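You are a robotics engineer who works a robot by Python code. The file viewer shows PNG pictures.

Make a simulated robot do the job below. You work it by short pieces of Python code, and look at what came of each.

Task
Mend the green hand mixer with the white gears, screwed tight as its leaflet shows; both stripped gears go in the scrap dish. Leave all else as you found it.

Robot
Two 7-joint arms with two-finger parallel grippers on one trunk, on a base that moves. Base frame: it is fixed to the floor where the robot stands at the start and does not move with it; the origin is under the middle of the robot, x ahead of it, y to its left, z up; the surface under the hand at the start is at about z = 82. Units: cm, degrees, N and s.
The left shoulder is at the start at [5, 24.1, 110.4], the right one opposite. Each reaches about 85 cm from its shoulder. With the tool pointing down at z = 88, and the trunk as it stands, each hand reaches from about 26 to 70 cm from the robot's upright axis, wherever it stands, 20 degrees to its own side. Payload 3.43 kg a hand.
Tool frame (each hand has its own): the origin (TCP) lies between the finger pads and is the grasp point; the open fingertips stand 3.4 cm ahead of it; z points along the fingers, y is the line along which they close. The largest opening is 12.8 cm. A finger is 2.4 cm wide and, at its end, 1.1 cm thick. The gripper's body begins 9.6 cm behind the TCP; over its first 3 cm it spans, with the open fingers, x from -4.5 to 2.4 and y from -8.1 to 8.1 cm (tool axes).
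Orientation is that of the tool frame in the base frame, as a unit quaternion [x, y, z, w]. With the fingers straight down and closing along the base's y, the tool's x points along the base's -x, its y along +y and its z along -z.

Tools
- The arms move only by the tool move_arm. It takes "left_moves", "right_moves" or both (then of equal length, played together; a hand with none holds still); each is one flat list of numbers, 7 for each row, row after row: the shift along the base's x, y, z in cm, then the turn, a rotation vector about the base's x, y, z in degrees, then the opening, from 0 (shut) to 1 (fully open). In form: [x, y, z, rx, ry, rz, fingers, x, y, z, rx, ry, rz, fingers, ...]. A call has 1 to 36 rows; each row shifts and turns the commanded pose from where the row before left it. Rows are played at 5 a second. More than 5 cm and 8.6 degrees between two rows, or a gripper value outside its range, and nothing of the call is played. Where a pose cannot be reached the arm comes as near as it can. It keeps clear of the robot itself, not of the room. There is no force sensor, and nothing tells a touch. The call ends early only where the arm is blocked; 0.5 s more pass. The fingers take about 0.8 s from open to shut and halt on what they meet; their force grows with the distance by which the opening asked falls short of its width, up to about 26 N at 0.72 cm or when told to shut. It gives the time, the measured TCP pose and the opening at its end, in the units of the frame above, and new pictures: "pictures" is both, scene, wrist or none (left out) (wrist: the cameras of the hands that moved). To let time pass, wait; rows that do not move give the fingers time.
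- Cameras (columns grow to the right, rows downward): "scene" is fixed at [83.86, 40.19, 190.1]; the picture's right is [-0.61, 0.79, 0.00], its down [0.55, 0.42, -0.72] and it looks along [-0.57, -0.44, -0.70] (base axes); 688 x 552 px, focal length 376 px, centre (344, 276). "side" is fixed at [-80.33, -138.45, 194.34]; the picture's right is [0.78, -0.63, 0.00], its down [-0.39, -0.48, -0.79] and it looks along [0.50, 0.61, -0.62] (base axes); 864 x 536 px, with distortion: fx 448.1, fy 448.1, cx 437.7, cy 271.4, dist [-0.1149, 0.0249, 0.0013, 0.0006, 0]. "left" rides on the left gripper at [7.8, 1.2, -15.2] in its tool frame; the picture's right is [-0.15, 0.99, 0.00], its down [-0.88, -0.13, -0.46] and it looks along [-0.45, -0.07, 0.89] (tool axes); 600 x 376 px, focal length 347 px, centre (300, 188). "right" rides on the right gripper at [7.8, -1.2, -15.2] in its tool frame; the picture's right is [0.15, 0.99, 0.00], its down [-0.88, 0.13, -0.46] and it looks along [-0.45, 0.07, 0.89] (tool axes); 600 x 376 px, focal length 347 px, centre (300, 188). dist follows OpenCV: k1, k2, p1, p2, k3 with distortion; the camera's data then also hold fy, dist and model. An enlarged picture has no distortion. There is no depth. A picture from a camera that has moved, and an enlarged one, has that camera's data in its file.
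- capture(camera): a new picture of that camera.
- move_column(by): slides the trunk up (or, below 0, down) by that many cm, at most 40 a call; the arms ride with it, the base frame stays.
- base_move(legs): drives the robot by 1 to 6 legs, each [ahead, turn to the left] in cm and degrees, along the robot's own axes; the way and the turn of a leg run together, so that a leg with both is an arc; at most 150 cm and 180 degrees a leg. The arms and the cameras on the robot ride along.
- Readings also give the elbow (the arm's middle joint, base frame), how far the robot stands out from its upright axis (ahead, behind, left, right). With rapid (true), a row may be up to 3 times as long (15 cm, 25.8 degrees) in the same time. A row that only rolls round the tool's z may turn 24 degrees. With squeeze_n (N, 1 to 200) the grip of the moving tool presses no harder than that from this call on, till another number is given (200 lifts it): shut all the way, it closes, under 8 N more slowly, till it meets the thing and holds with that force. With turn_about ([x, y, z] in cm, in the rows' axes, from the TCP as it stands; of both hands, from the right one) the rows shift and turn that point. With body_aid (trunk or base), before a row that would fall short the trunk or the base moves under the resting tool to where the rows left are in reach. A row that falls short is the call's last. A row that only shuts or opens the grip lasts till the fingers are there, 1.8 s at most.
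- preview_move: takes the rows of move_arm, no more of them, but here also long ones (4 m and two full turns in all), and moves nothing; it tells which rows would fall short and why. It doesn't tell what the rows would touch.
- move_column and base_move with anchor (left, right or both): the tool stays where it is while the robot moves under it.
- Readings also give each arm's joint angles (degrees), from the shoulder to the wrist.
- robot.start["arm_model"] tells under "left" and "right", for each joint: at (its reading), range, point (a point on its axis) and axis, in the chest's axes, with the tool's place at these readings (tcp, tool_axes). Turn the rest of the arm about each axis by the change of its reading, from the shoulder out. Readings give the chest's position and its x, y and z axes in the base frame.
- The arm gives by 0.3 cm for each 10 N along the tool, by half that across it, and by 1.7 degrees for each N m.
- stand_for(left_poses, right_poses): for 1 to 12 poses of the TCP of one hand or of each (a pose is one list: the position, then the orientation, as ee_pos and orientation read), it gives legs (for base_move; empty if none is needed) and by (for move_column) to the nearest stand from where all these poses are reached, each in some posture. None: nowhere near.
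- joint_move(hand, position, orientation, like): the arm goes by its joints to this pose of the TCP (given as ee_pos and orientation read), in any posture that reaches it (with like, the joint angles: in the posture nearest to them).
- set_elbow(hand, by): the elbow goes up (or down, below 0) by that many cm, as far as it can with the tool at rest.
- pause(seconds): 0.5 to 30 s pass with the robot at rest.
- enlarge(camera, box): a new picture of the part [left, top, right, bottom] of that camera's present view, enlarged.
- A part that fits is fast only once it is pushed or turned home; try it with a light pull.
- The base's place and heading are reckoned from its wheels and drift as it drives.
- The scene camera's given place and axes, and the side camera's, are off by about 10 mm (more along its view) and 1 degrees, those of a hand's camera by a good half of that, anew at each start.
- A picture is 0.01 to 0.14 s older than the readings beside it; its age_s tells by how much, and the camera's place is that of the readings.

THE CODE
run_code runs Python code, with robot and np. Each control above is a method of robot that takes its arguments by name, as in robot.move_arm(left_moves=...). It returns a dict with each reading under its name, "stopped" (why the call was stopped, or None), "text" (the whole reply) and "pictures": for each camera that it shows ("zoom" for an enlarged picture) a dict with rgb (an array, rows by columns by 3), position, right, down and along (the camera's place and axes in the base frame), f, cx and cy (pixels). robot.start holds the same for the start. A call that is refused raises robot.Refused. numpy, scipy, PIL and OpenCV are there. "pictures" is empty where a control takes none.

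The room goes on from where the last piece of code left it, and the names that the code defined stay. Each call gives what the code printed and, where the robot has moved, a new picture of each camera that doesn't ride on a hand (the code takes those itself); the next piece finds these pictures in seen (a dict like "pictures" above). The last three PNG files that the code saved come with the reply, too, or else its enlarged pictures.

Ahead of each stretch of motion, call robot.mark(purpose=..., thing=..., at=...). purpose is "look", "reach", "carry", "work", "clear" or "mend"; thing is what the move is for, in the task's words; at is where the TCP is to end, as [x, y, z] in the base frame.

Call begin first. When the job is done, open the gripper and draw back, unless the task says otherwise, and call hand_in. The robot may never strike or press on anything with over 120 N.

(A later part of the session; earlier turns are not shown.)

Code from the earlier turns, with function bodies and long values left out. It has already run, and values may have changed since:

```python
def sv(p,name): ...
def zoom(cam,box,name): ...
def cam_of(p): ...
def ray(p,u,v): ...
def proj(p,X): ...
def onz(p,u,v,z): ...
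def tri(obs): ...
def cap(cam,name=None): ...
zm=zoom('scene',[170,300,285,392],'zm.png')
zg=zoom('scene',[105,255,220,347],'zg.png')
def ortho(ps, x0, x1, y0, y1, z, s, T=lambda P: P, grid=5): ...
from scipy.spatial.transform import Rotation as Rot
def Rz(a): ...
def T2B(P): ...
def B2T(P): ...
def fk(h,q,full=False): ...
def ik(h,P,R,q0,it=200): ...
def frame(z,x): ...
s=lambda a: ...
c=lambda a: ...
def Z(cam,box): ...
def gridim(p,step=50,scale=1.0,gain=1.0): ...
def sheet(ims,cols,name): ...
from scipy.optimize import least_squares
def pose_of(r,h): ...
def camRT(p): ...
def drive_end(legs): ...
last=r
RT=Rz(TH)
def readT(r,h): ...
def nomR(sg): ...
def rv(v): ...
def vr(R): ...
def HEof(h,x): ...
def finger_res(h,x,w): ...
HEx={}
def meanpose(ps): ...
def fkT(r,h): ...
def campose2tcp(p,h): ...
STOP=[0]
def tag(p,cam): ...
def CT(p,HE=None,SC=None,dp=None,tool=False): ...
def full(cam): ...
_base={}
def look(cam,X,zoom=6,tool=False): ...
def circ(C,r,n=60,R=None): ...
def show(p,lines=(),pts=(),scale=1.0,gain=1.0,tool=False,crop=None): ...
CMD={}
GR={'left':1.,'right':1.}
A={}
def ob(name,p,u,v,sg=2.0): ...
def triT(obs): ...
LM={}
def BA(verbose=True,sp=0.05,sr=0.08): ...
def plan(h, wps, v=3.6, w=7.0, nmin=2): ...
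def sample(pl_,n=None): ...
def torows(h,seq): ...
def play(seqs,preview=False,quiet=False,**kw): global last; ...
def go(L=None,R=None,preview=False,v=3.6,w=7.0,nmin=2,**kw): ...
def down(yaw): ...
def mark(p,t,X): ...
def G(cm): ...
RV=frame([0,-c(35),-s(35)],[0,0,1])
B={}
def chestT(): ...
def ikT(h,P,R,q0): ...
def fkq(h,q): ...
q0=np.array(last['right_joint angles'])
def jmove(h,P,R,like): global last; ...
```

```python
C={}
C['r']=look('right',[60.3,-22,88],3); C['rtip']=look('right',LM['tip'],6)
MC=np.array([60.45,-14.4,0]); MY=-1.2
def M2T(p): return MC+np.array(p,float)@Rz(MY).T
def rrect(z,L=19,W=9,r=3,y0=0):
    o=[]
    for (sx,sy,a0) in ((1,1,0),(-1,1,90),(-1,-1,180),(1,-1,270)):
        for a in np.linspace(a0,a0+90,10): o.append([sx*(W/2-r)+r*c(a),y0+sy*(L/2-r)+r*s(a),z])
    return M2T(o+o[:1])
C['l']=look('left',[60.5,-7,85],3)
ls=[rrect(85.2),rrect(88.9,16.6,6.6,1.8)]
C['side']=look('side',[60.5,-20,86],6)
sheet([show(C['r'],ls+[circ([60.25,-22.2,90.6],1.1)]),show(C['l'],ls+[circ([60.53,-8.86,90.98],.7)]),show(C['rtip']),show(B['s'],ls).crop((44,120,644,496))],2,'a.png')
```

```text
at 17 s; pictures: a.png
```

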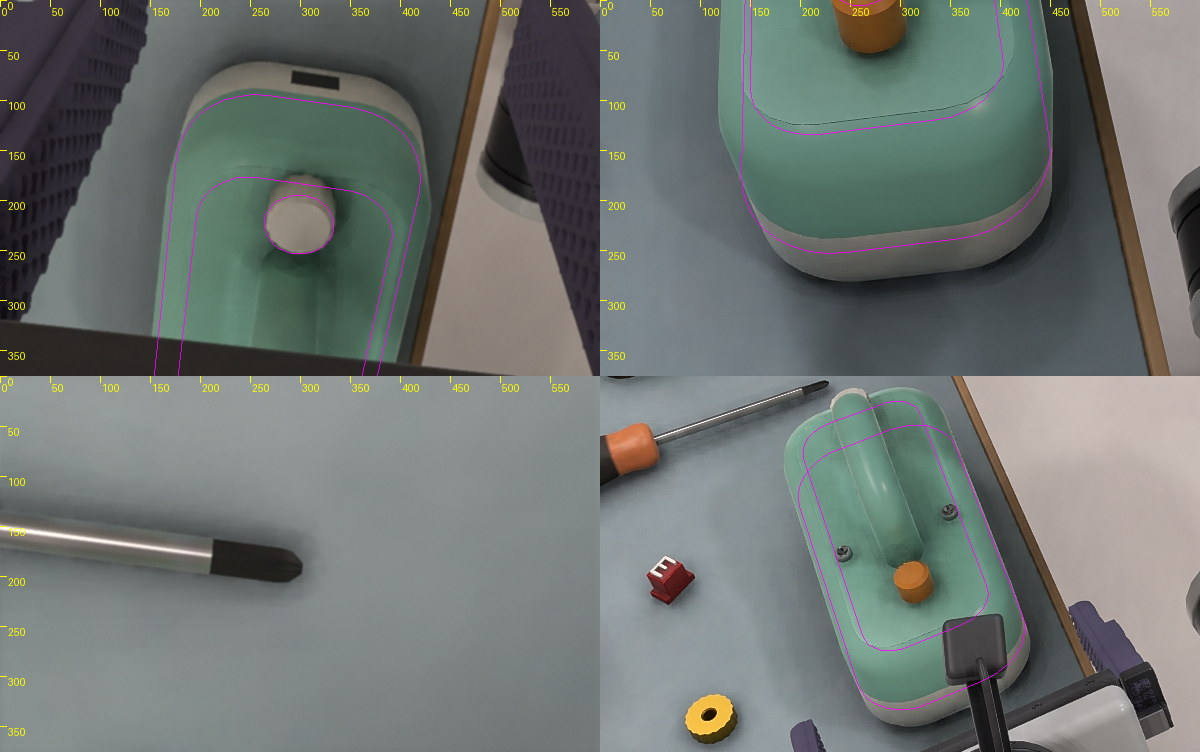

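```python
ob('knob',C['r'],299,226);ob('knob',B['r3'],325,197);ob('tip',C['rtip'],302,192,3)
MC=np.array([60.44,-14.7,0])
RVm=Rz(MY)@RV; PV=M2T([0,7.2,85.85])
mark('reach','white knob, with the mixer held',[60.25,-22.2,92.75])
go(L=[(PV-RVm[:,2]*6,RVm,1),(PV,RVm,G(11.5),2)],R=[([60.25,-22.6,99],down(-90),G(4.5)),([60.25,-22.2,92.75],None,G(4.2),2)],v=3)
go(L=[(None,None,0)],nmin=1)
D={'r':look('right',[60.25,-22.2,90.3],4),'l':look('left',[60.5,-13,89],1.6),'s':look('scene',[60.5,-16,89],6),'l2':look('left',[60.6,-11.5,89.5],3)}
sheet([show(D['r'],[circ([60.25,-22.2,90.6],1.1)]),show(D['l'],pts=[LM['scrF'],LM['scrN'],LM['btn']]),show(D['l2'],pts=[LM['scrF'],LM['scrN'],LM['btn']]),show(D['s']).crop((44,90,644,466))],2,'a.png')
```

```text
left n 7 t 18.7 pos [60.51 -7.59 85.86] err [-0.08 -0.09  0.01] [-0.02 -0.02 -0.04] gap 11.51 q [67, 65, -99, 122, -63, 30, -65]
right n 7 t 18.7 pos [ 60.28 -22.    92.84] err [0.03 0.2  0.09] [-0.1   0.06  0.02] gap 4.26 q [101, 26, -100, 120, 96, -81, 1]
["left joints allow a turn about the tool's z of: [110.0, -290.0]", "right joints allow a turn about the tool's z of: [170.0, -170.0]"]
left n 3 t 19.9 pos [60.51 -7.6  85.87] err [-0.09 -0.09  0.02] [-0.09 -0.03 -0.21] gap 9.17 q [67, 65, -99, 122, -62, 30, -65]
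["left joints allow a turn about the tool's z of: [110.0, -290.0]"]
at 20 s; pictures: scene, side, a.png
```

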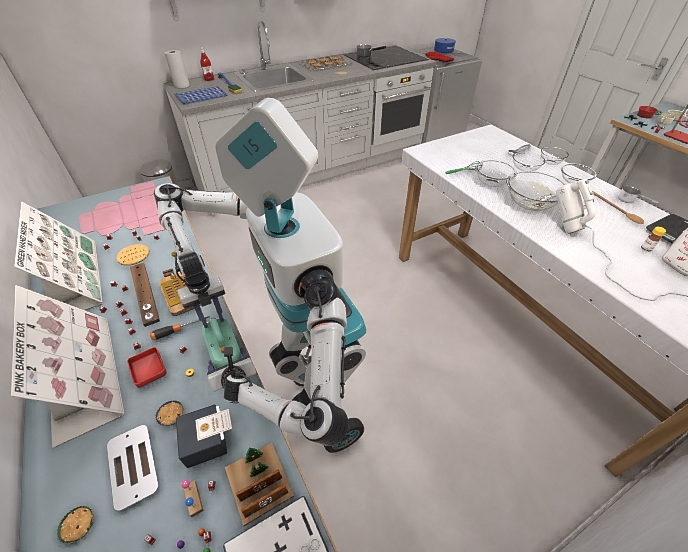

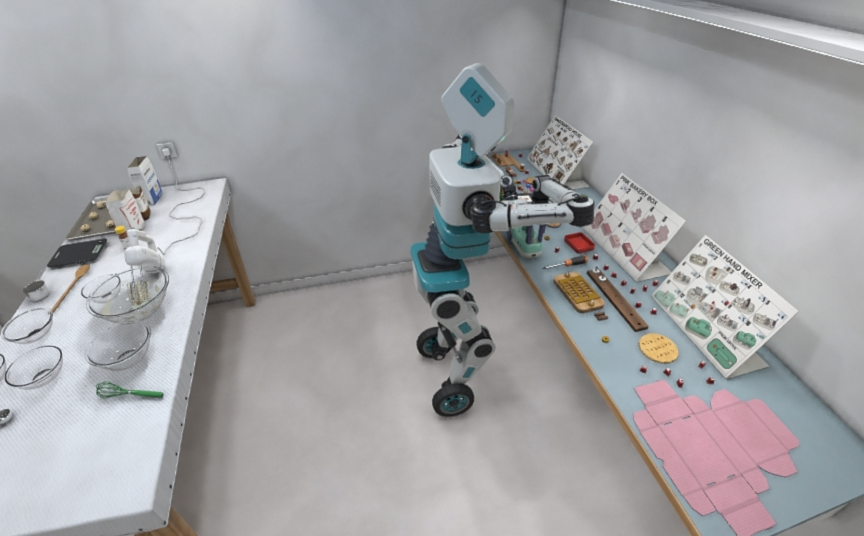

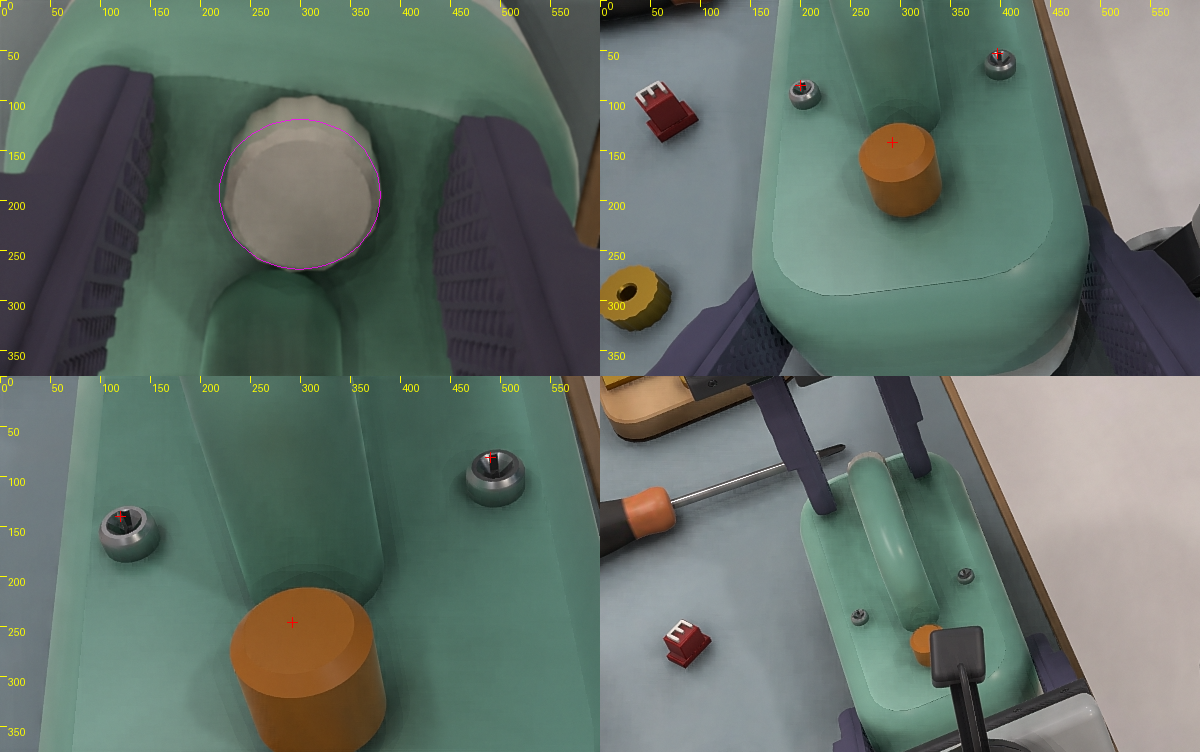

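```python
def grip(h,g,**kw): return play({h:[(CMD[h][0],CMD[h][1],g)]},**kw)
def rel(h,d,n=None,g=None,**kw):
    P,R=CMD[h]; d=np.array(d,float); n=n or max(1,int(np.ceil(np.linalg.norm(d)/1.0)))
    return play({h:[(P+d*(i+1)/n,R,GR[h] if g is None else g) for i in range(n)]},**kw)
_pp=play
def play(seqs,preview=False,quiet=False,**kw):
    import io,contextlib
    b=io.StringIO()
    with contextlib.redirect_stdout(b): r=_pp(seqs,preview,quiet,**kw)
    t='\n'.join(l for l in b.getvalue().split('\n') if l and not (l.startswith('["') and all('joints allow a turn' in x for x in eval(l))))
    if t: print(t)
    return r
mark('work','white knob',[60.25,-22.2,95])
grip('right',0)
K={'pose':CMD['right']}
K['r0']=look('right',[60.25,-22.2,90.3],4); K['l0']=look('left',[60.6,-13,89.5],3); K['s0']=look('scene',[60.5,-16,89],6)
rel('right',[0,0,0.6],n=4)
K['r1']=look('right',[60.25,-22.2,90.9],4); K['l1']=look('left',[60.6,-13,89.5],3)
sheet([show(K[k]) for k in ('r0','r1','l0','l1')],2,'a.png')
```

```text
right n 1 t 20.9 pos [ 60.29 -22.01  92.85] err [0.04 0.19 0.1 ] [-0.1   0.06  0.02] gap 2.11 q [101, 26, -100, 120, 96, -81, 1]
right n 4 t 22.2 pos [ 60.27 -22.2   93.35] err [0.02 0.   0.  ] [0.16 0.03 0.18] gap 2.11 q [101, 26, -99, 120, 97, -81, 1]
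at 22 s; pictures: scene, side, a.png
```

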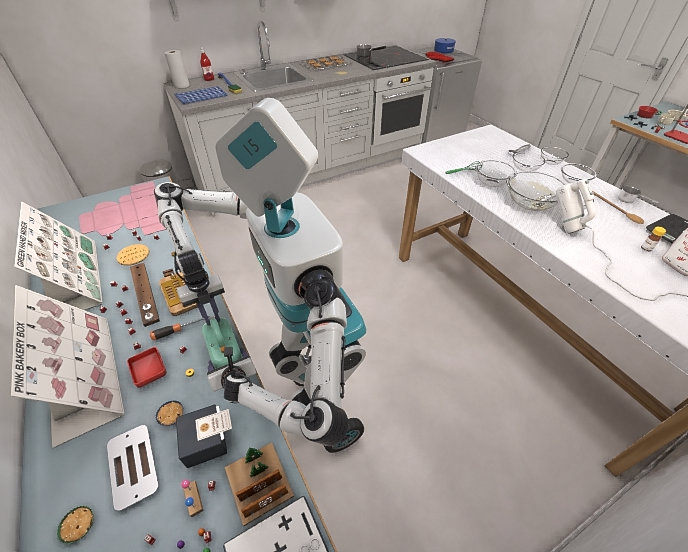

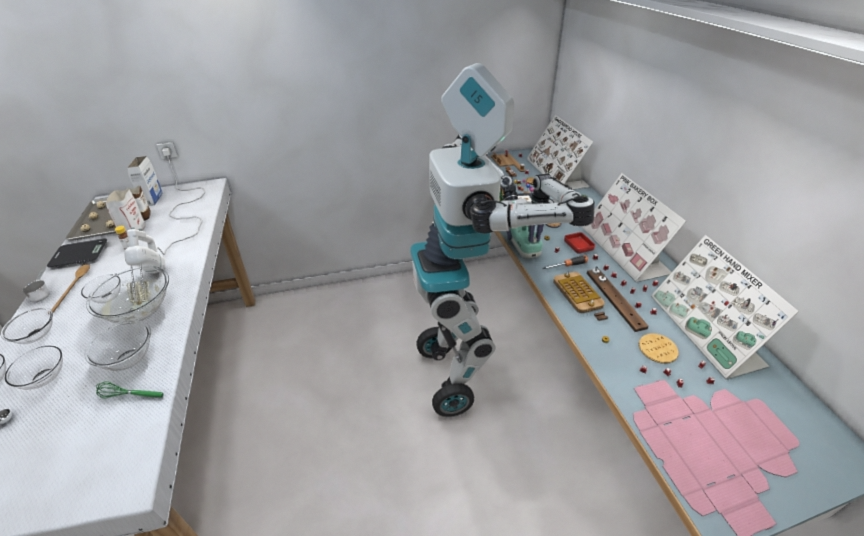

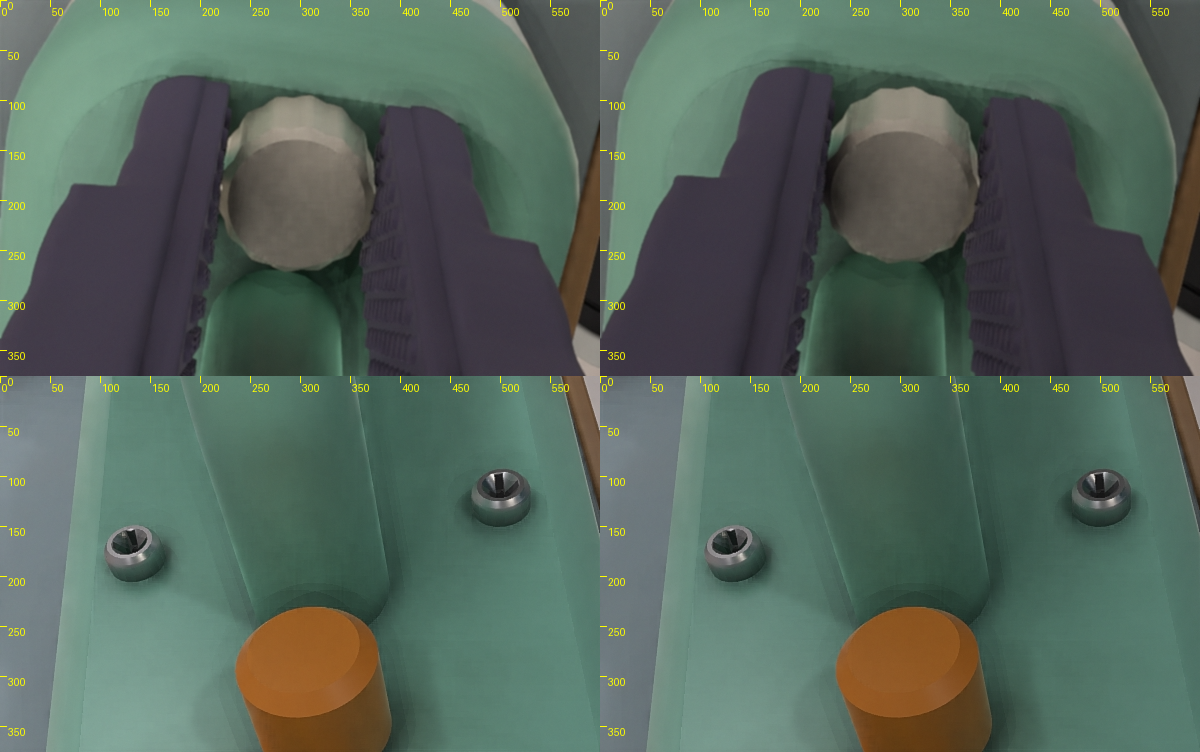

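```python
print(readT(last,'left')[0])
K['s1']=look('scene',[60.5,-16,89],6)
rel('right',[0,0,1.9],n=4)
K['r2']=look('right',[60.25,-22.2,91],4); K['s2']=look('scene',[60.5,-16,89],6)
sheet([show(K[k]).crop((44,90,644,466)) for k in ('s0','s1','s2')]+[show(K['r2'])],2,'a.png')
```

```text
[60.5  -7.6  85.87]
right n 4 t 23.3 pos [ 60.29 -22.27  95.24] err [ 0.04 -0.07 -0.01] [-0.1   0.06  0.02] gap 2.11 q [103, 26, -98, 120, 99, -83, 0]
at 23 s; pictures: scene, side, a.png
```

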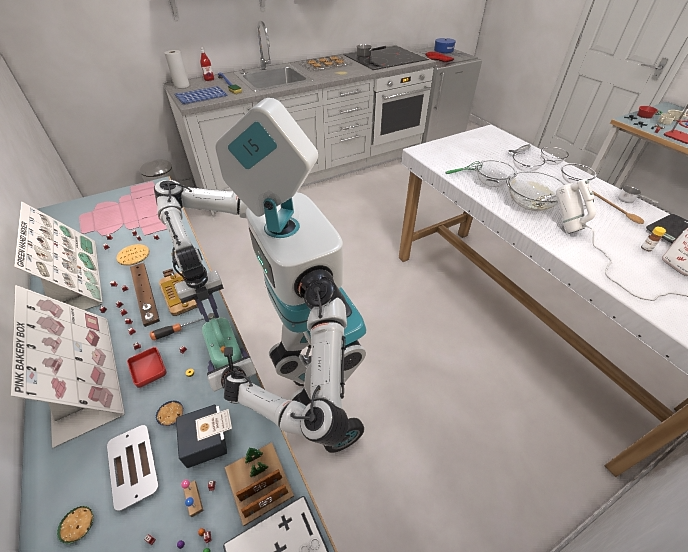

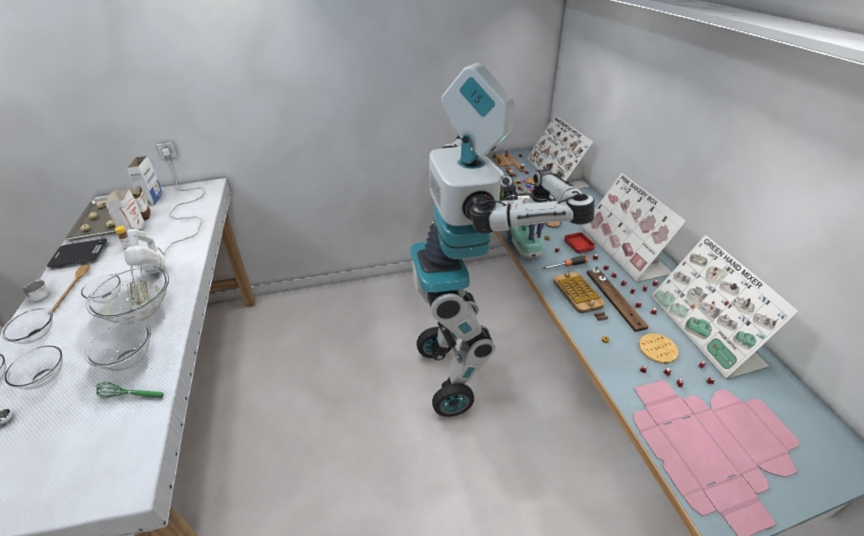

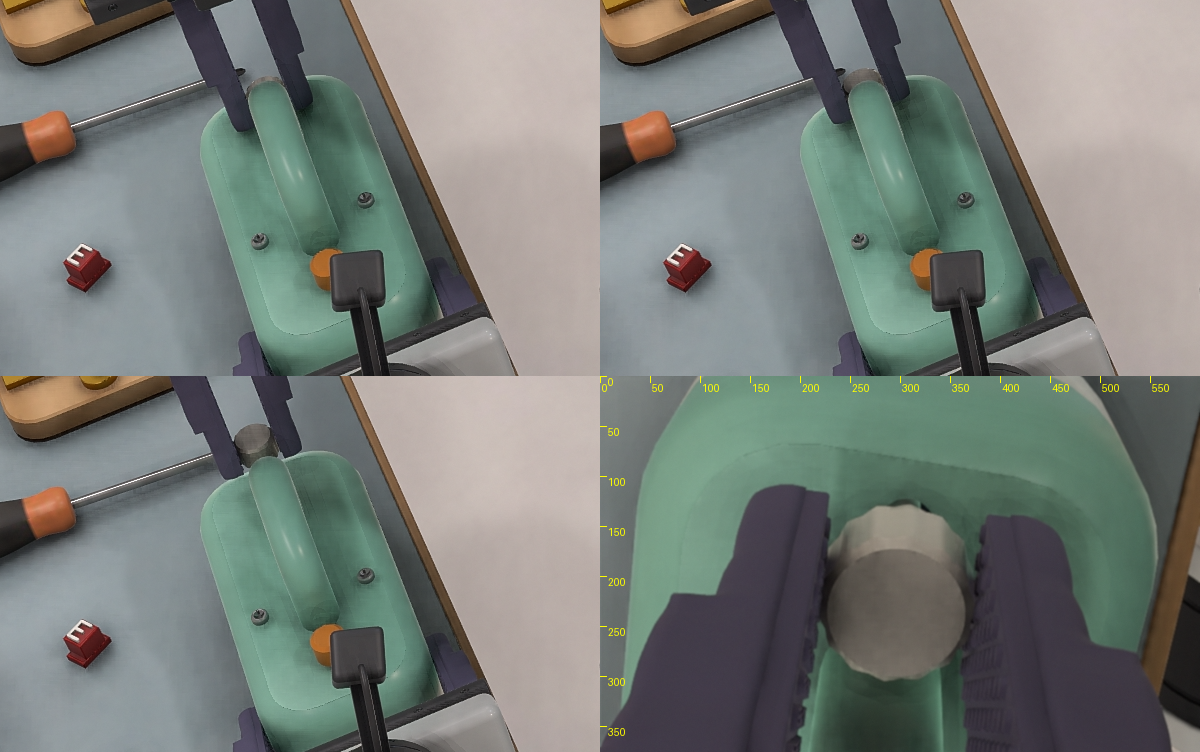

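```python
def zon(p,uv_top,ztop,uv_bot,tool=False):
    cm=CT(p,tool=tool); X=onz(cm,*uv_top,ztop)
    so=least_squares(lambda z:proj(cm,[X[0],X[1],z[0]])-uv_bot,[ztop-1]); return X,so.x[0],so.fun
print(zon(zg,(228,416),83.49,(239,431)),zon(zg,(323,381),83.49,(330,398)))
print(zon(A['r_hold'],(39,82),83.49,(45,62)))
ob('knob',D['r'],301,204,3); BA(False); print(LM['knob'],LM['btn'],LM['scrF'],LM['scrN'],LM['hA'],LM['nut1'],LM['tip'],HEx)
E=look('scene',[60.25,-22.2,92],12)
kb=np.array([60.27,-22.2,0])
sheet([show(E,[circ(kb+[0,0,93.1],1.05),circ(kb+[0,0,91.5],1.05)]).crop((44,90,644,466)),show(K['r2'],[circ(kb+[0,0,93.1],.95),circ(kb+[0,0,91.5],1.05)])],2,'a.png')
```

```text
(array([ 82.65, -38.83,  83.49]), np.float64(81.9578846320415), array([-1.41,  0.85])) (array([ 77.22, -38.85,  83.49]), np.float64(81.9464641830675), array([ 1.78, -0.97]))
(array([ 77.4 , -73.29,  83.49]), np.float64(81.96480550450914), array([-0.27, -0.08]))
[ 60.26 -22.15  90.59] [60.51 -8.86 91.01] [ 63.31 -13.24  89.48] [ 57.55 -13.11  89.5 ] [ 78.17 -50.74  83.52] [ 72.6  -11.61  82.99] [ 60.9  -31.65  82.52] {'left': array([-0.63,  0.45,  0.55,  0.63,  0.09, -0.29]), 'right': array([-0.56,  0.42, -0.28,  0.01, -0.01,  0.43])}
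at 23 s; pictures: a.png
```

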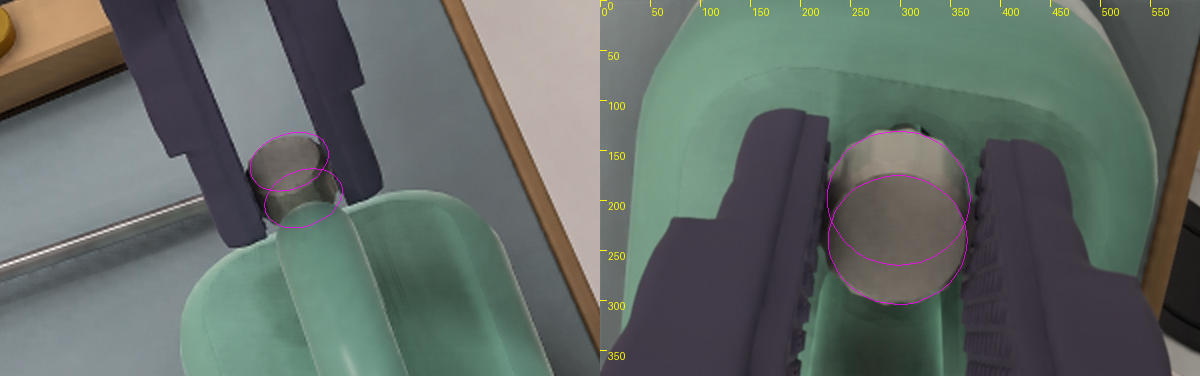

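```python
PK=np.array([58.2,-37.0,85.7])
mark('carry','white knob',PK)
go(R=[([59.8,-26,97],),([58.4,-35.5,91],),(PK+[0,0,1.2],None,None,2.5),(PK,None,None,0.7)])
K['park']=CMD['right']; K['rp0']=look('right',[0,0,2.9],4,tool=True)
mark('clear','white knob',PK+[0,0,5])
grip('right',G(3.8),quiet=True)
K['rp1']=look('right',[0,0,2.9],4,tool=True)
PB=np.array([60.51,-8.86,92.9])
mark('reach','orange button',PB)
go(R=[(PK+[0,0,4],),([59.3,-29,99],),([60.4,-15,101.5],),(PB+[0,0,5],None,G(3.4),2.5),(PB,None,None,1.6)])
BT={'r':look('right',[0,0,2.9],4,tool=True),'l':look('left',[60.5,-9,90.5],2.5)}
sheet([show(K['rp0']),show(K['rp1']),show(BT['r'],[circ(LM['btn'],.68)]),show(BT['l'],[circ(LM['btn'],.68)])],2,'a.png')
```

```text
right n 9 t 25.3 pos [ 58.17 -37.05  85.8 ] err [-0.03 -0.05  0.1 ] [-0.1   0.06  0.18] gap 2.11 q [94, 57, -110, 133, 81, -77, -15]
right n 15 t 29.4 pos [60.61 -8.96 92.83] err [ 0.1  -0.1  -0.07] [-0.1   0.06  0.02] gap 3.42 q [102, 0, -100, 100, 101, -79, 5]
at 29 s; pictures: scene, side, a.png
```

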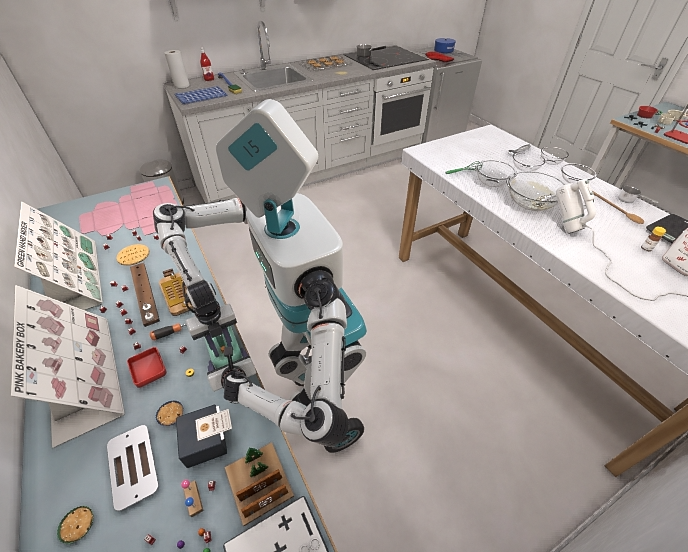

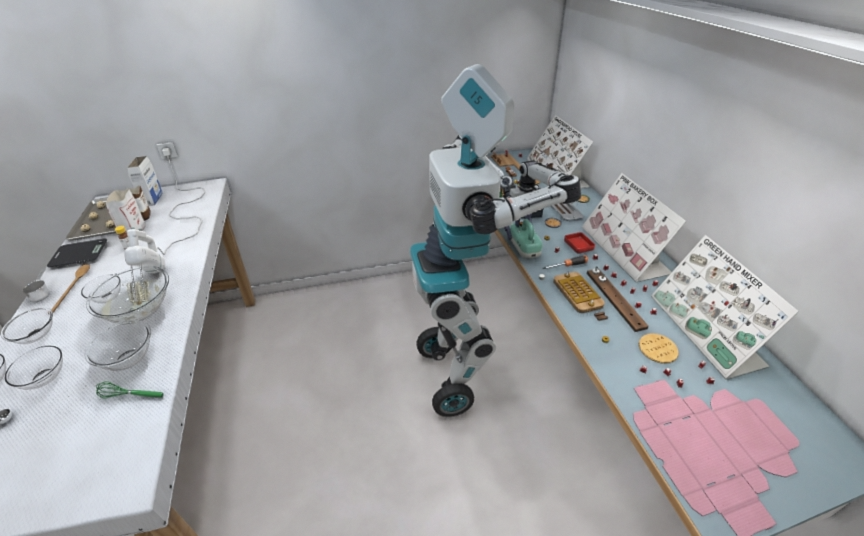

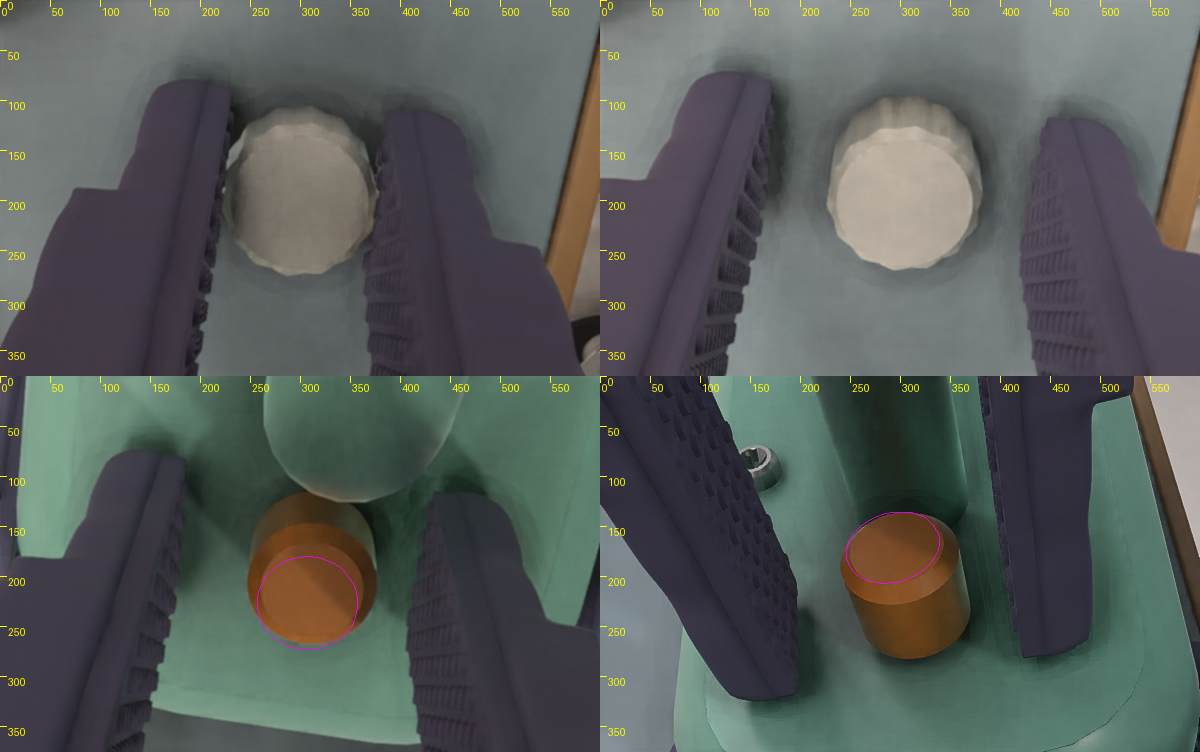

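```python
mark('work','orange button',PB+[0,0,3])
grip('right',0)
BT['pose']=CMD['right']; BT['r0']=look('right',[0,0,2.9],4,tool=True); BT['l0']=look('left',[60.5,-9,91],2.5)
rel('right',[0,0,1.0],n=4)
BT['l1']=look('left',[60.5,-9,91],2.5)
sd=look('side',[58.2,-37,83],12)
sheet([show(BT['r0']),show(BT['l0']),show(sd).crop((132,80,732,456)),show(BT['l1'])],2,'a.png')
```

```text
right n 1 t 30.1 pos [60.6  -8.96 92.87] err [ 0.09 -0.1  -0.03] [-0.06 -0.1   0.02] gap 1.67 q [102, 0, -100, 100, 101, -79, 5]
right n 4 t 31.4 pos [60.56 -8.99 93.9 ] err [ 0.05 -0.13  0.  ] [-0.06 -0.1   0.02] gap 1.67 q [103, 1, -99, 100, 102, -80, 5]
at 31 s; pictures: scene, side, a.png
```

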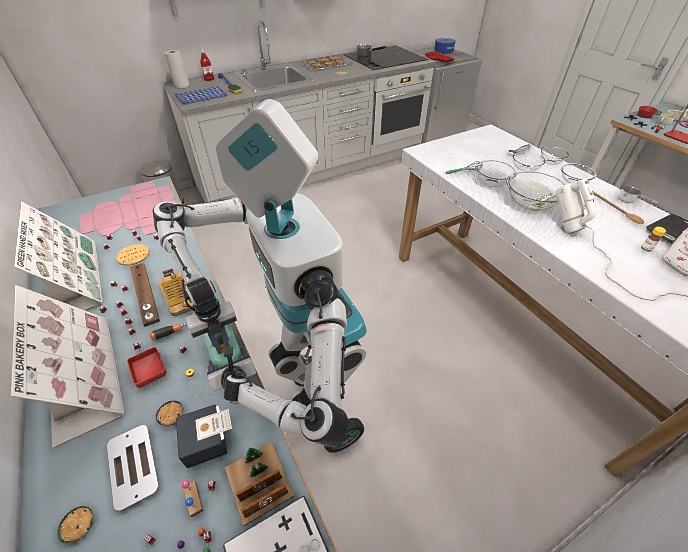

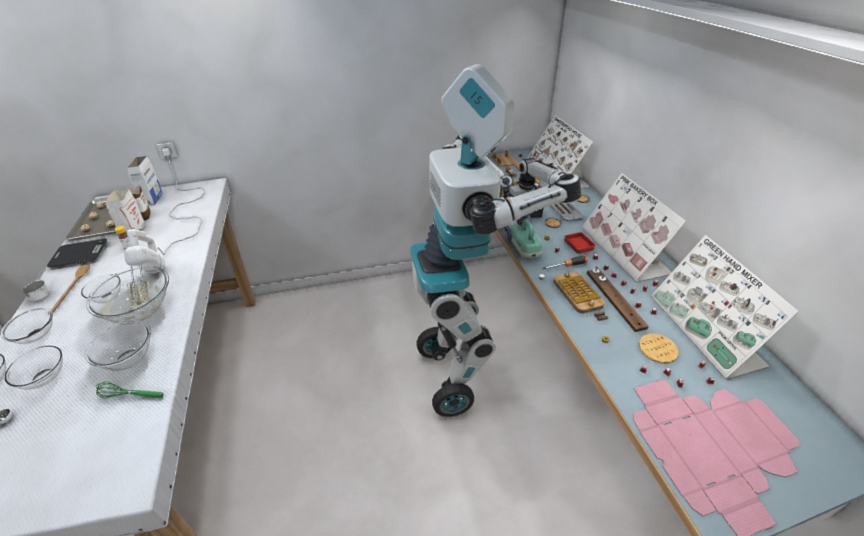

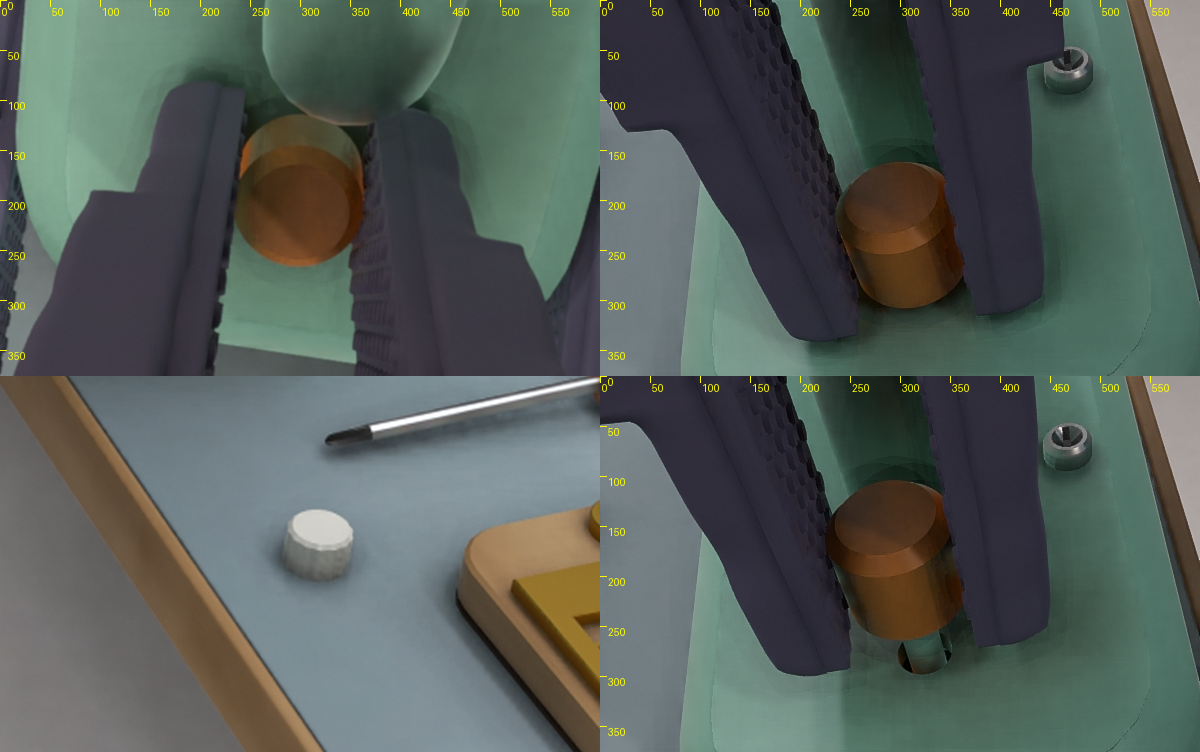

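```python
rel('right',[0,0,1.6],n=5)
BT['l2']=look('left',[60.5,-9,91],2.5); BT['r2']=look('right',[0,0,2.9],4,tool=True)
sheet([show(BT['l2']),show(BT['r2'])],2,'a.png')
```

```text
right n 5 t 32.7 pos [60.54 -8.64 95.41] err [ 0.03  0.22 -0.09] [-0.06 -0.1   0.02] gap 1.67 q [105, 1, -98, 99, 104, -80, 5]
at 33 s; pictures: scene, side, a.png
```

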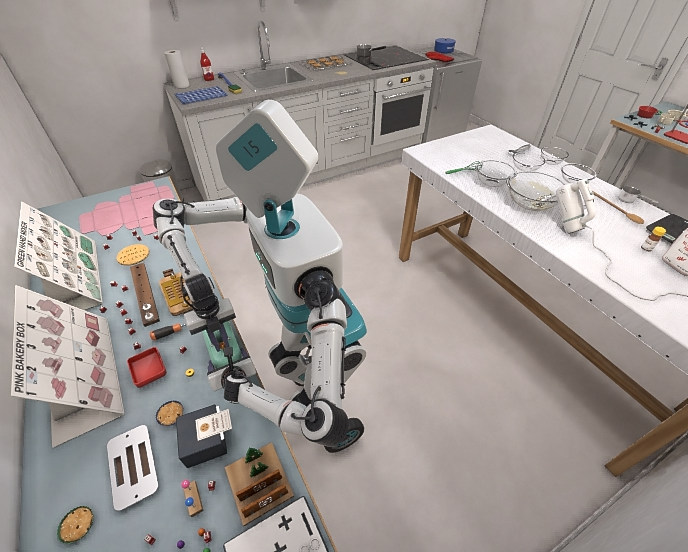

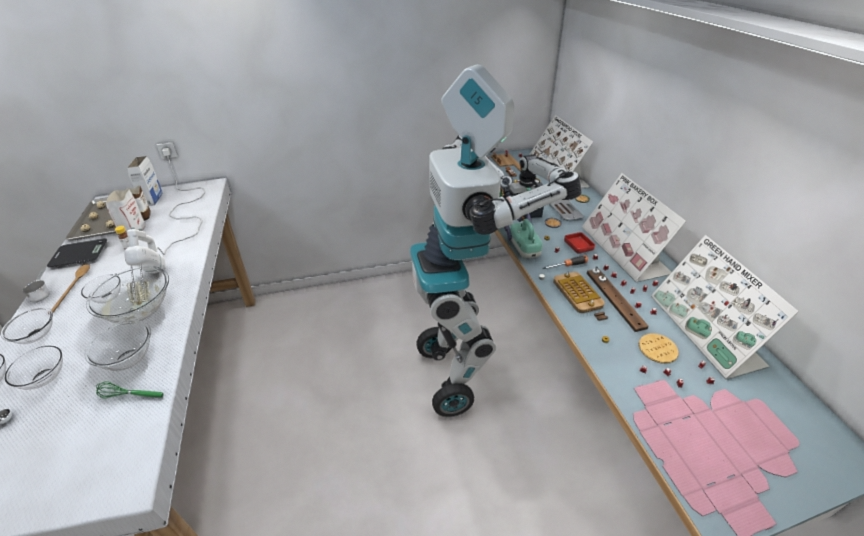

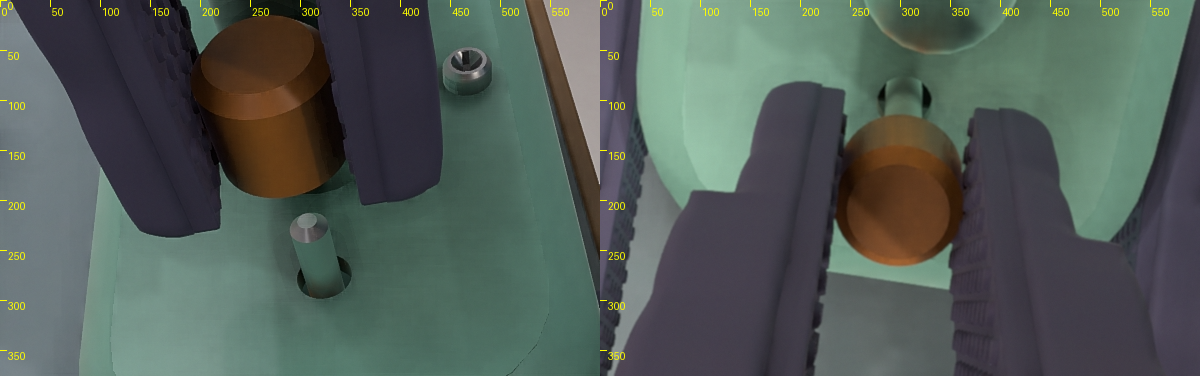

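```python
cm=CT(BT['l2']); X=onz(cm,257,47,93.6); print('btn top',X)
print(triT([(BT['l2'],257,47),(BT['r2'],298,211)]))
Xb=triT([(BT['l2'],257,47),(BT['r2'],298,211)])[0]
for zb in (91.7,91.8,91.9,92.0,92.1):
    print(zb,proj(cm,circ([Xb[0],Xb[1],zb],.87))[:,1].max(),proj(CT(BT['r2']),circ([Xb[0],Xb[1],zb],.87))[:,1].min())
print('stem tip',zon(BT['l2'],(324,277),89.0,(307,220)))
# screwdriver
SDt=LM['tip'].copy()
sdv=look('side',[72,-32,83],8); sds=look('scene',[74,-32,83],6)
pl0=_base[('left',0)]
print('collar',triT([(zg,452,427),(pl0,180,106)]),'butt',triT([(zg,270,489),(pl0,204,180)]))
sheet([show(sdv).crop((132,80,732,456)),show(sds).crop((44,90,644,466))],2,'a.png')
```

```text
btn top [60.47 -8.65 93.6 ]
(array([60.51, -8.85, 93.46]), [0.00707744687765359, 0.007077446877641923])
91.7 207.12100943284048 108.28532094618251
91.8 201.71496746381789 110.49943730981084
91.9 196.22509609607695 112.73345564639592
92.0 190.64943022856843 114.98764550594342
92.1 184.98594285619734 117.2622813282072
stem tip (array([60.52, -8.99, 89.  ]), np.float64(90.35288660265661), array([ 0.4 , -0.12]))
collar (array([ 71.19, -31.48,  83.51]), [0.07700001041892925, 0.07700001041891065]) butt (array([ 81.19, -31.01,  84.61]), [0.12470683129059708, 0.12470683129059651])
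at 33 s; pictures: a.png
```

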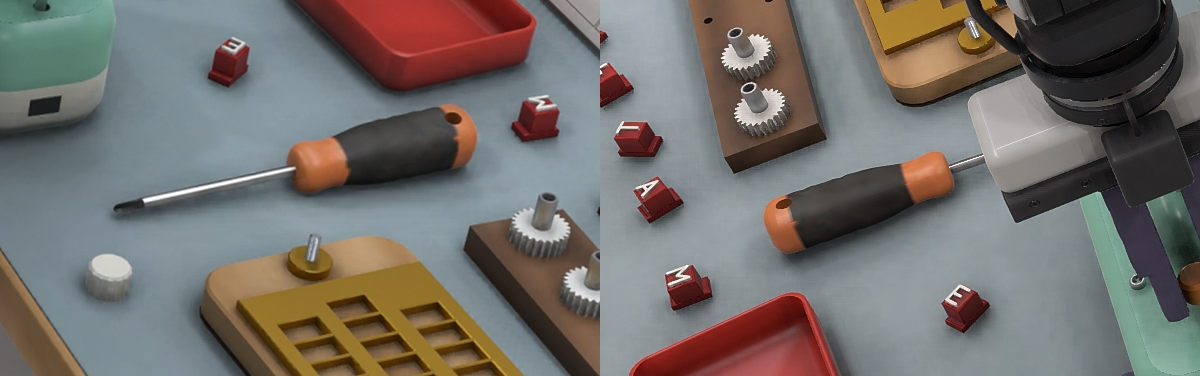

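```python
PB2=np.array([58.2,-42.0,85.57])
mark('carry','orange button',PB2)
go(R=[([60.4,-10,100.5],None,None,2.5),([59.8,-22,100.5],),([58.3,-40,92],),(PB2+[0,0,1.2],None,None,2.5),(PB2,None,None,0.7)])
BT['park']=CMD['right']; BT['rp0']=look('right',[0,0,2.9],4,tool=True)
BT['lstem']=look('left',[60.5,-11,89.5],2.5)
mark('clear','orange button, mixer',PB2+[0,0,5])
play({'right':[(*CMD['right'],G(3.2))],'left':[(*CMD['left'],G(11.5))]},quiet=True)
BT['rp1']=look('right',[0,0,2.9],4,tool=True)
RL45=frame([0,-1,-1],[0,-1,1]); RR45=frame([0,1,-1],[0,-1,-1])
mark('reach','screwdriver',[72.4,-31.4,85.6])
go(R=[(PB2+[0,0,4.5],),([70,-33,96],down(-170),G(5.5)),([72,-31.4,95],down(-178.5),G(5.5))],
   L=[(PV-RVm[:,2]*6,None,None,2.5),([60.5,2,106],frame([0,-c(40),-s(40)],[0,0,1]),G(8))])
S={'r':full('right'),'r1':look('right',[72,-31.4,83.5],2.2),'s':look('scene',[72,-31.5,83],6)}
sheet([show(BT['rp0']),show(BT['rp1']),show(S['r']),show(S['r1'])],2,'a.png')
```

```text
right n 16 t 36.2 pos [ 58.15 -42.14  85.62] err [-0.05 -0.14  0.05] [-0.1   0.06  0.02] gap 1.67 q [95, 67, -111, 132, 80, -76, -26]
left n 18 t 41.0 pos [ 60.42   1.84 106.09] err [-0.08 -0.16  0.09] [ 0.07  0.13 -0.19] gap 7.97 q [82, 84, -72, 128, -48, 64, -51]
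right n 18 t 41.0 pos [ 72.09 -31.47  94.96] err [ 0.09 -0.07 -0.04] [ 0.11  0.03 -0.24] gap 5.52 q [103, 36, -104, 101, 99, -82, 60]
at 41 s; pictures: scene, side, a.png
```

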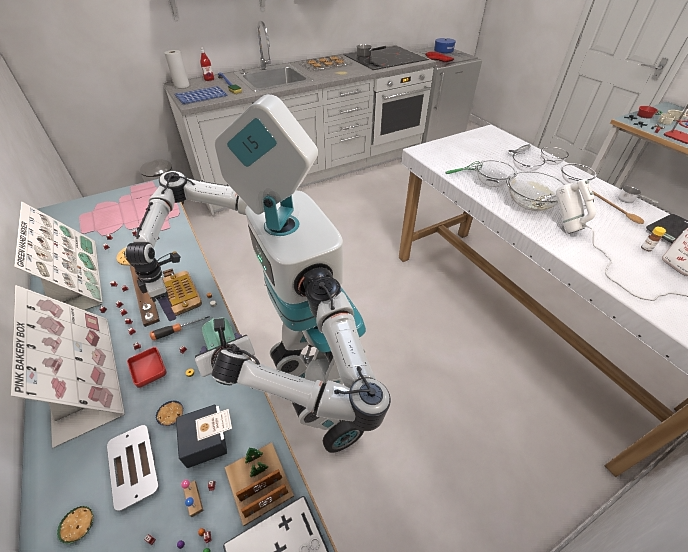

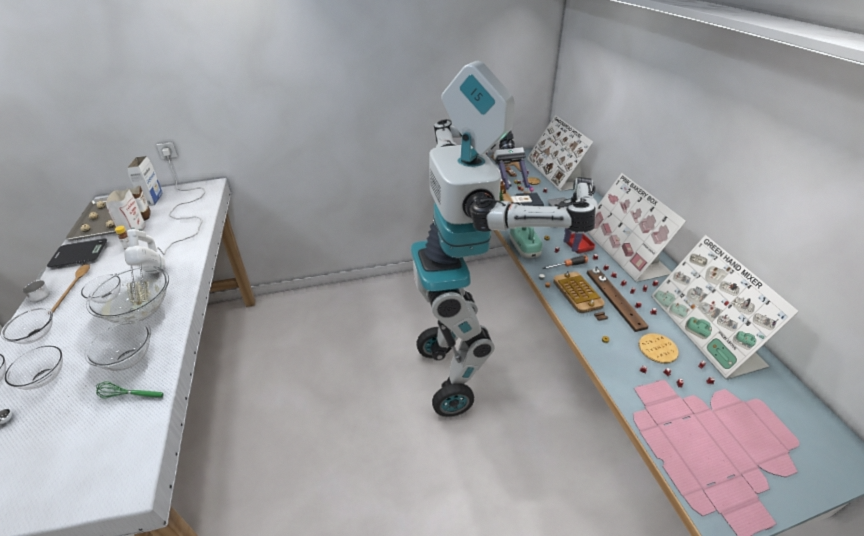

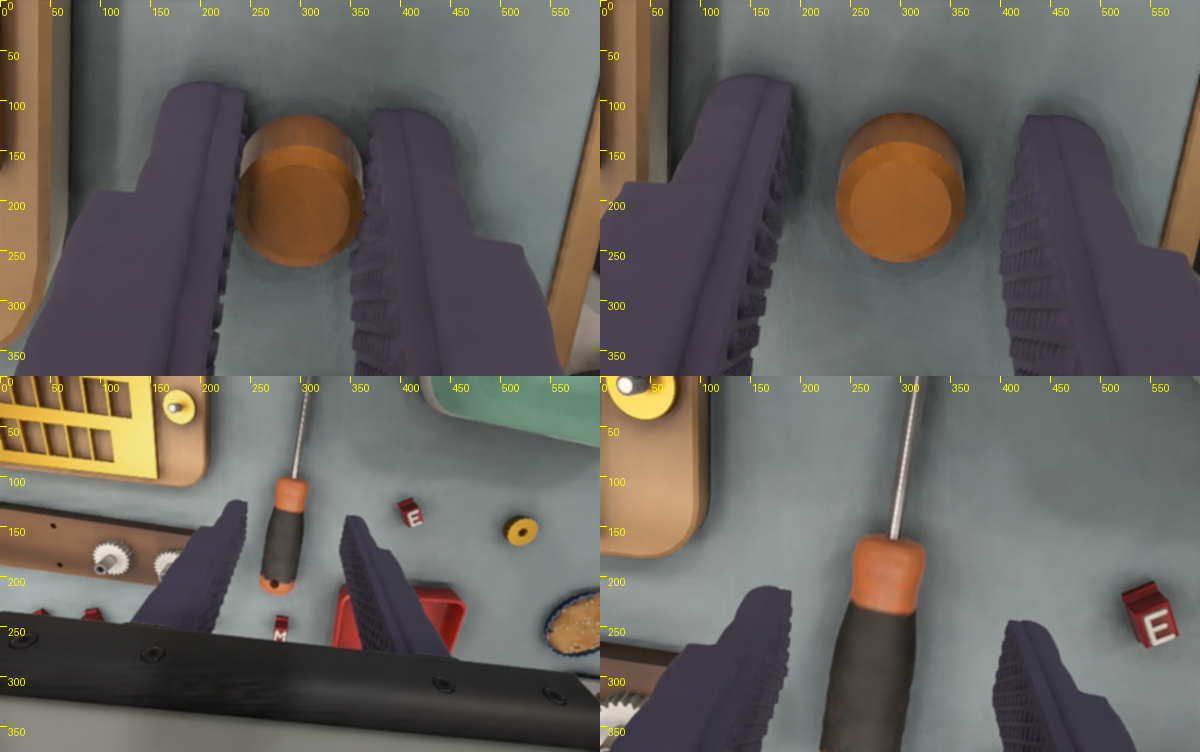

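```python
S['h']=look('right',[77,-31.3,83.8],3); S['g']=look('right',[80,-47,85],4); S['n']=look('right',LM['nut1'],6)
def sdlines(tip,d,prof):
    R=frame(d,[0.1,0.2,1]); return [circ(tip+d*a,r,R=R) for a,r in prof]
def silh(p,tip,d,prof,tool=False):
    cm=CT(p,tool=tool); o=[[],[]]
    for a,r in prof:
        X=tip+d*a; n=np.cross(d,X-cm['position']); n/=np.linalg.norm(n); o[0].append(X+n*r); o[1].append(X-n*r)
    return o
dS=np.array([1,0.02,0.072]); dS/=np.linalg.norm(dS)
PROF=[(0,0.05),(0.4,.25),(10.2,.25),(10.2,.8),(10.7,1.25),(11.5,1.3),(12.8,1.15),(14,1.4),(15.5,1.6),(17.5,1.65),(19,1.6),(19.8,1.2),(20.2,0.3)]
sheet([show(S['h'],silh(S['h'],SDt,dS,PROF)),show(zg,silh(zg,SDt,dS,PROF)).crop((88,176,688,552)),show(S['g'],pts=[LM['g2'],LM['hA'],LM['hB']]),show(S['n'],pts=[LM['nut1']])],2,'a.png')
```

```text
at 41 s; pictures: a.png
```

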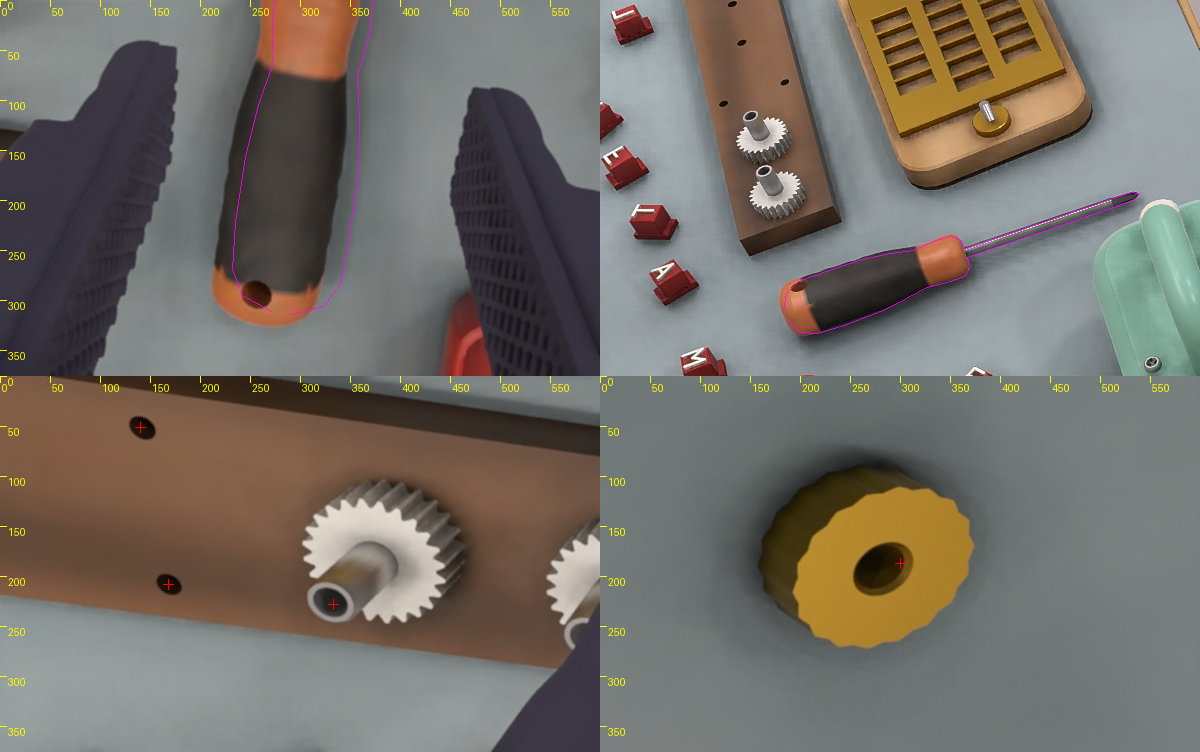

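```python
ob('hA',S['g'],142,52);ob('hB',S['g'],169,208);ob('g2',S['g'],331,226);ob('nut1',S['n'],283,192)
ob('btn',BT['r'],311,218,3);ob('btn',BT['l'],293,172,3)
BA()
def fitaxis(obs,tip0,d0,tipobs=(),tool=False):
    # obs: (pic,u,v) points on the image of the axis
    def res(x):
        tip=x[:3]; d=d0+x[3]*e1+x[4]*e2; o=[]
        for p,u,v in obs:
            cm=CT(p,tool=tool and p['cam']==tool); a,b=proj(cm,[tip+d*2,tip+d*12]); t=(b-a)/np.linalg.norm(b-a); o.append(t[0]*(v-a[1])-t[1]*(u-a[0]))
        for p,u,v in tipobs: o+=list(proj(CT(p),tip)-[u,v])
        return np.r_[o,(tip-tip0)/1.0]
    R=frame(d0,[0.13,0.57,0.81]); e1,e2=R[:,0],R[:,1]
    so=least_squares(res,np.r_[tip0,0,0]); d=d0+so.x[3]*e1+so.x[4]*e2
    return so.x[:3],d/np.linalg.norm(d),so.fun
SDt,dS,f_=fitaxis([(S['r1'],294,160),(S['r1'],316,2),(S['h'],306,20),(S['h'],268,280),(zg,456,426),(zg,295,483),(A['l_tip'],332,370),(A['r_tip'],226,370)],LM['tip'],dS,[(A['l_tip'],245,99),(A['r_tip'],338,112),(B['rtip'],327,191),(C['rtip'],302,192)])
print(SDt,np.round(dS,4).tolist(),f_)
PROF=[(0,0.05),(0.4,.25),(10.2,.25),(10.2,.8),(10.7,1.2),(11.5,1.25),(12.8,1.12),(14,1.35),(15.5,1.55),(17.5,1.6),(19.2,1.6),(20.1,1.2),(20.5,0.3)]
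sheet([show(S['h'],silh(S['h'],SDt,dS,PROF)),show(zg,silh(zg,SDt,dS,PROF)).crop((88,176,688,552))],2,'a.png')
```

```text
cost 14.15358823619333 n 63
{'left': array([-0.61,  0.47,  0.57,  0.56,  0.06, -0.28]), 'right': array([-0.56,  0.43, -0.3 ,  0.05, -0.02,  0.41])} {'scene': array([ 0.51, -1.84, -0.04, -0.31,  0.47,  0.48])} 1.1622146176683195
sd [0.05 0.05 0.03 0.16 0.13 0.07 0.06 0.06 0.04 0.17 0.14 0.07 0.88 0.5  1.02 0.41 0.31 0.32]
H1 [ 80.07 -71.24  83.52]; H2 [ 80.06 -66.26  83.52]; btn [60.52 -8.95 90.88]; g2 [ 80.01 -45.78  86.28]; hA [ 78.17 -50.75  83.52]; hB [ 81.85 -50.74  83.52]; knob [ 60.27 -22.17  90.61]; nut1 [ 72.68 -11.67  82.85]; s1 [ 80.07 -59.79  83.52]; s2 [ 80.05 -55.8   83.52]; scrF [ 63.33 -13.24  89.45]; scrN [ 57.55 -13.11  89.46]; tip [ 60.91 -31.67  82.51]; 
{('left', 0): array([-0.06, -0.04, -0.01, -0.02,  0.05, -0.01]), ('left', 1): array([ 0.  ,  0.02, -0.02,  0.03,  0.02,  0.02]), ('left', 10): array([-0.,  0., -0., -0., -0., -0.]), ('right', 0): array([-0.02,  0.01, -0.  ,  0.01,  0.03,  0.04]), ('right', 1): array([ 0.03,  0.04,  0.02,  0.03, -0.03, -0.01]), ('right', 2): array([ 0.02, -0.  ,  0.  , -0.  , -0.01, -0.01]), ('right', 4): array([ 0.03, -0.04, -0.02, -0.  , -0.  ,  0.  ]), ('right', 10): array([ 0.02,  0.  , -0.  ,  0.  , -0.  , -0.  ]), ('right', 16): array([-0.04,  0.01,  0.04, -0.  ,  0.01,  0.03])}
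[ 60.92 -31.66  82.42] [0.9988, -0.0084, 0.0474] [ 0.27  3.89  2.95 -1.23  2.8   0.62 -6.06 -0.65 -1.45 -4.44 -0.41 -4.2  -5.5   2.88 -2.23 -1.97  0.01  0.01 -0.09]
at 41 s; pictures: a.png
```

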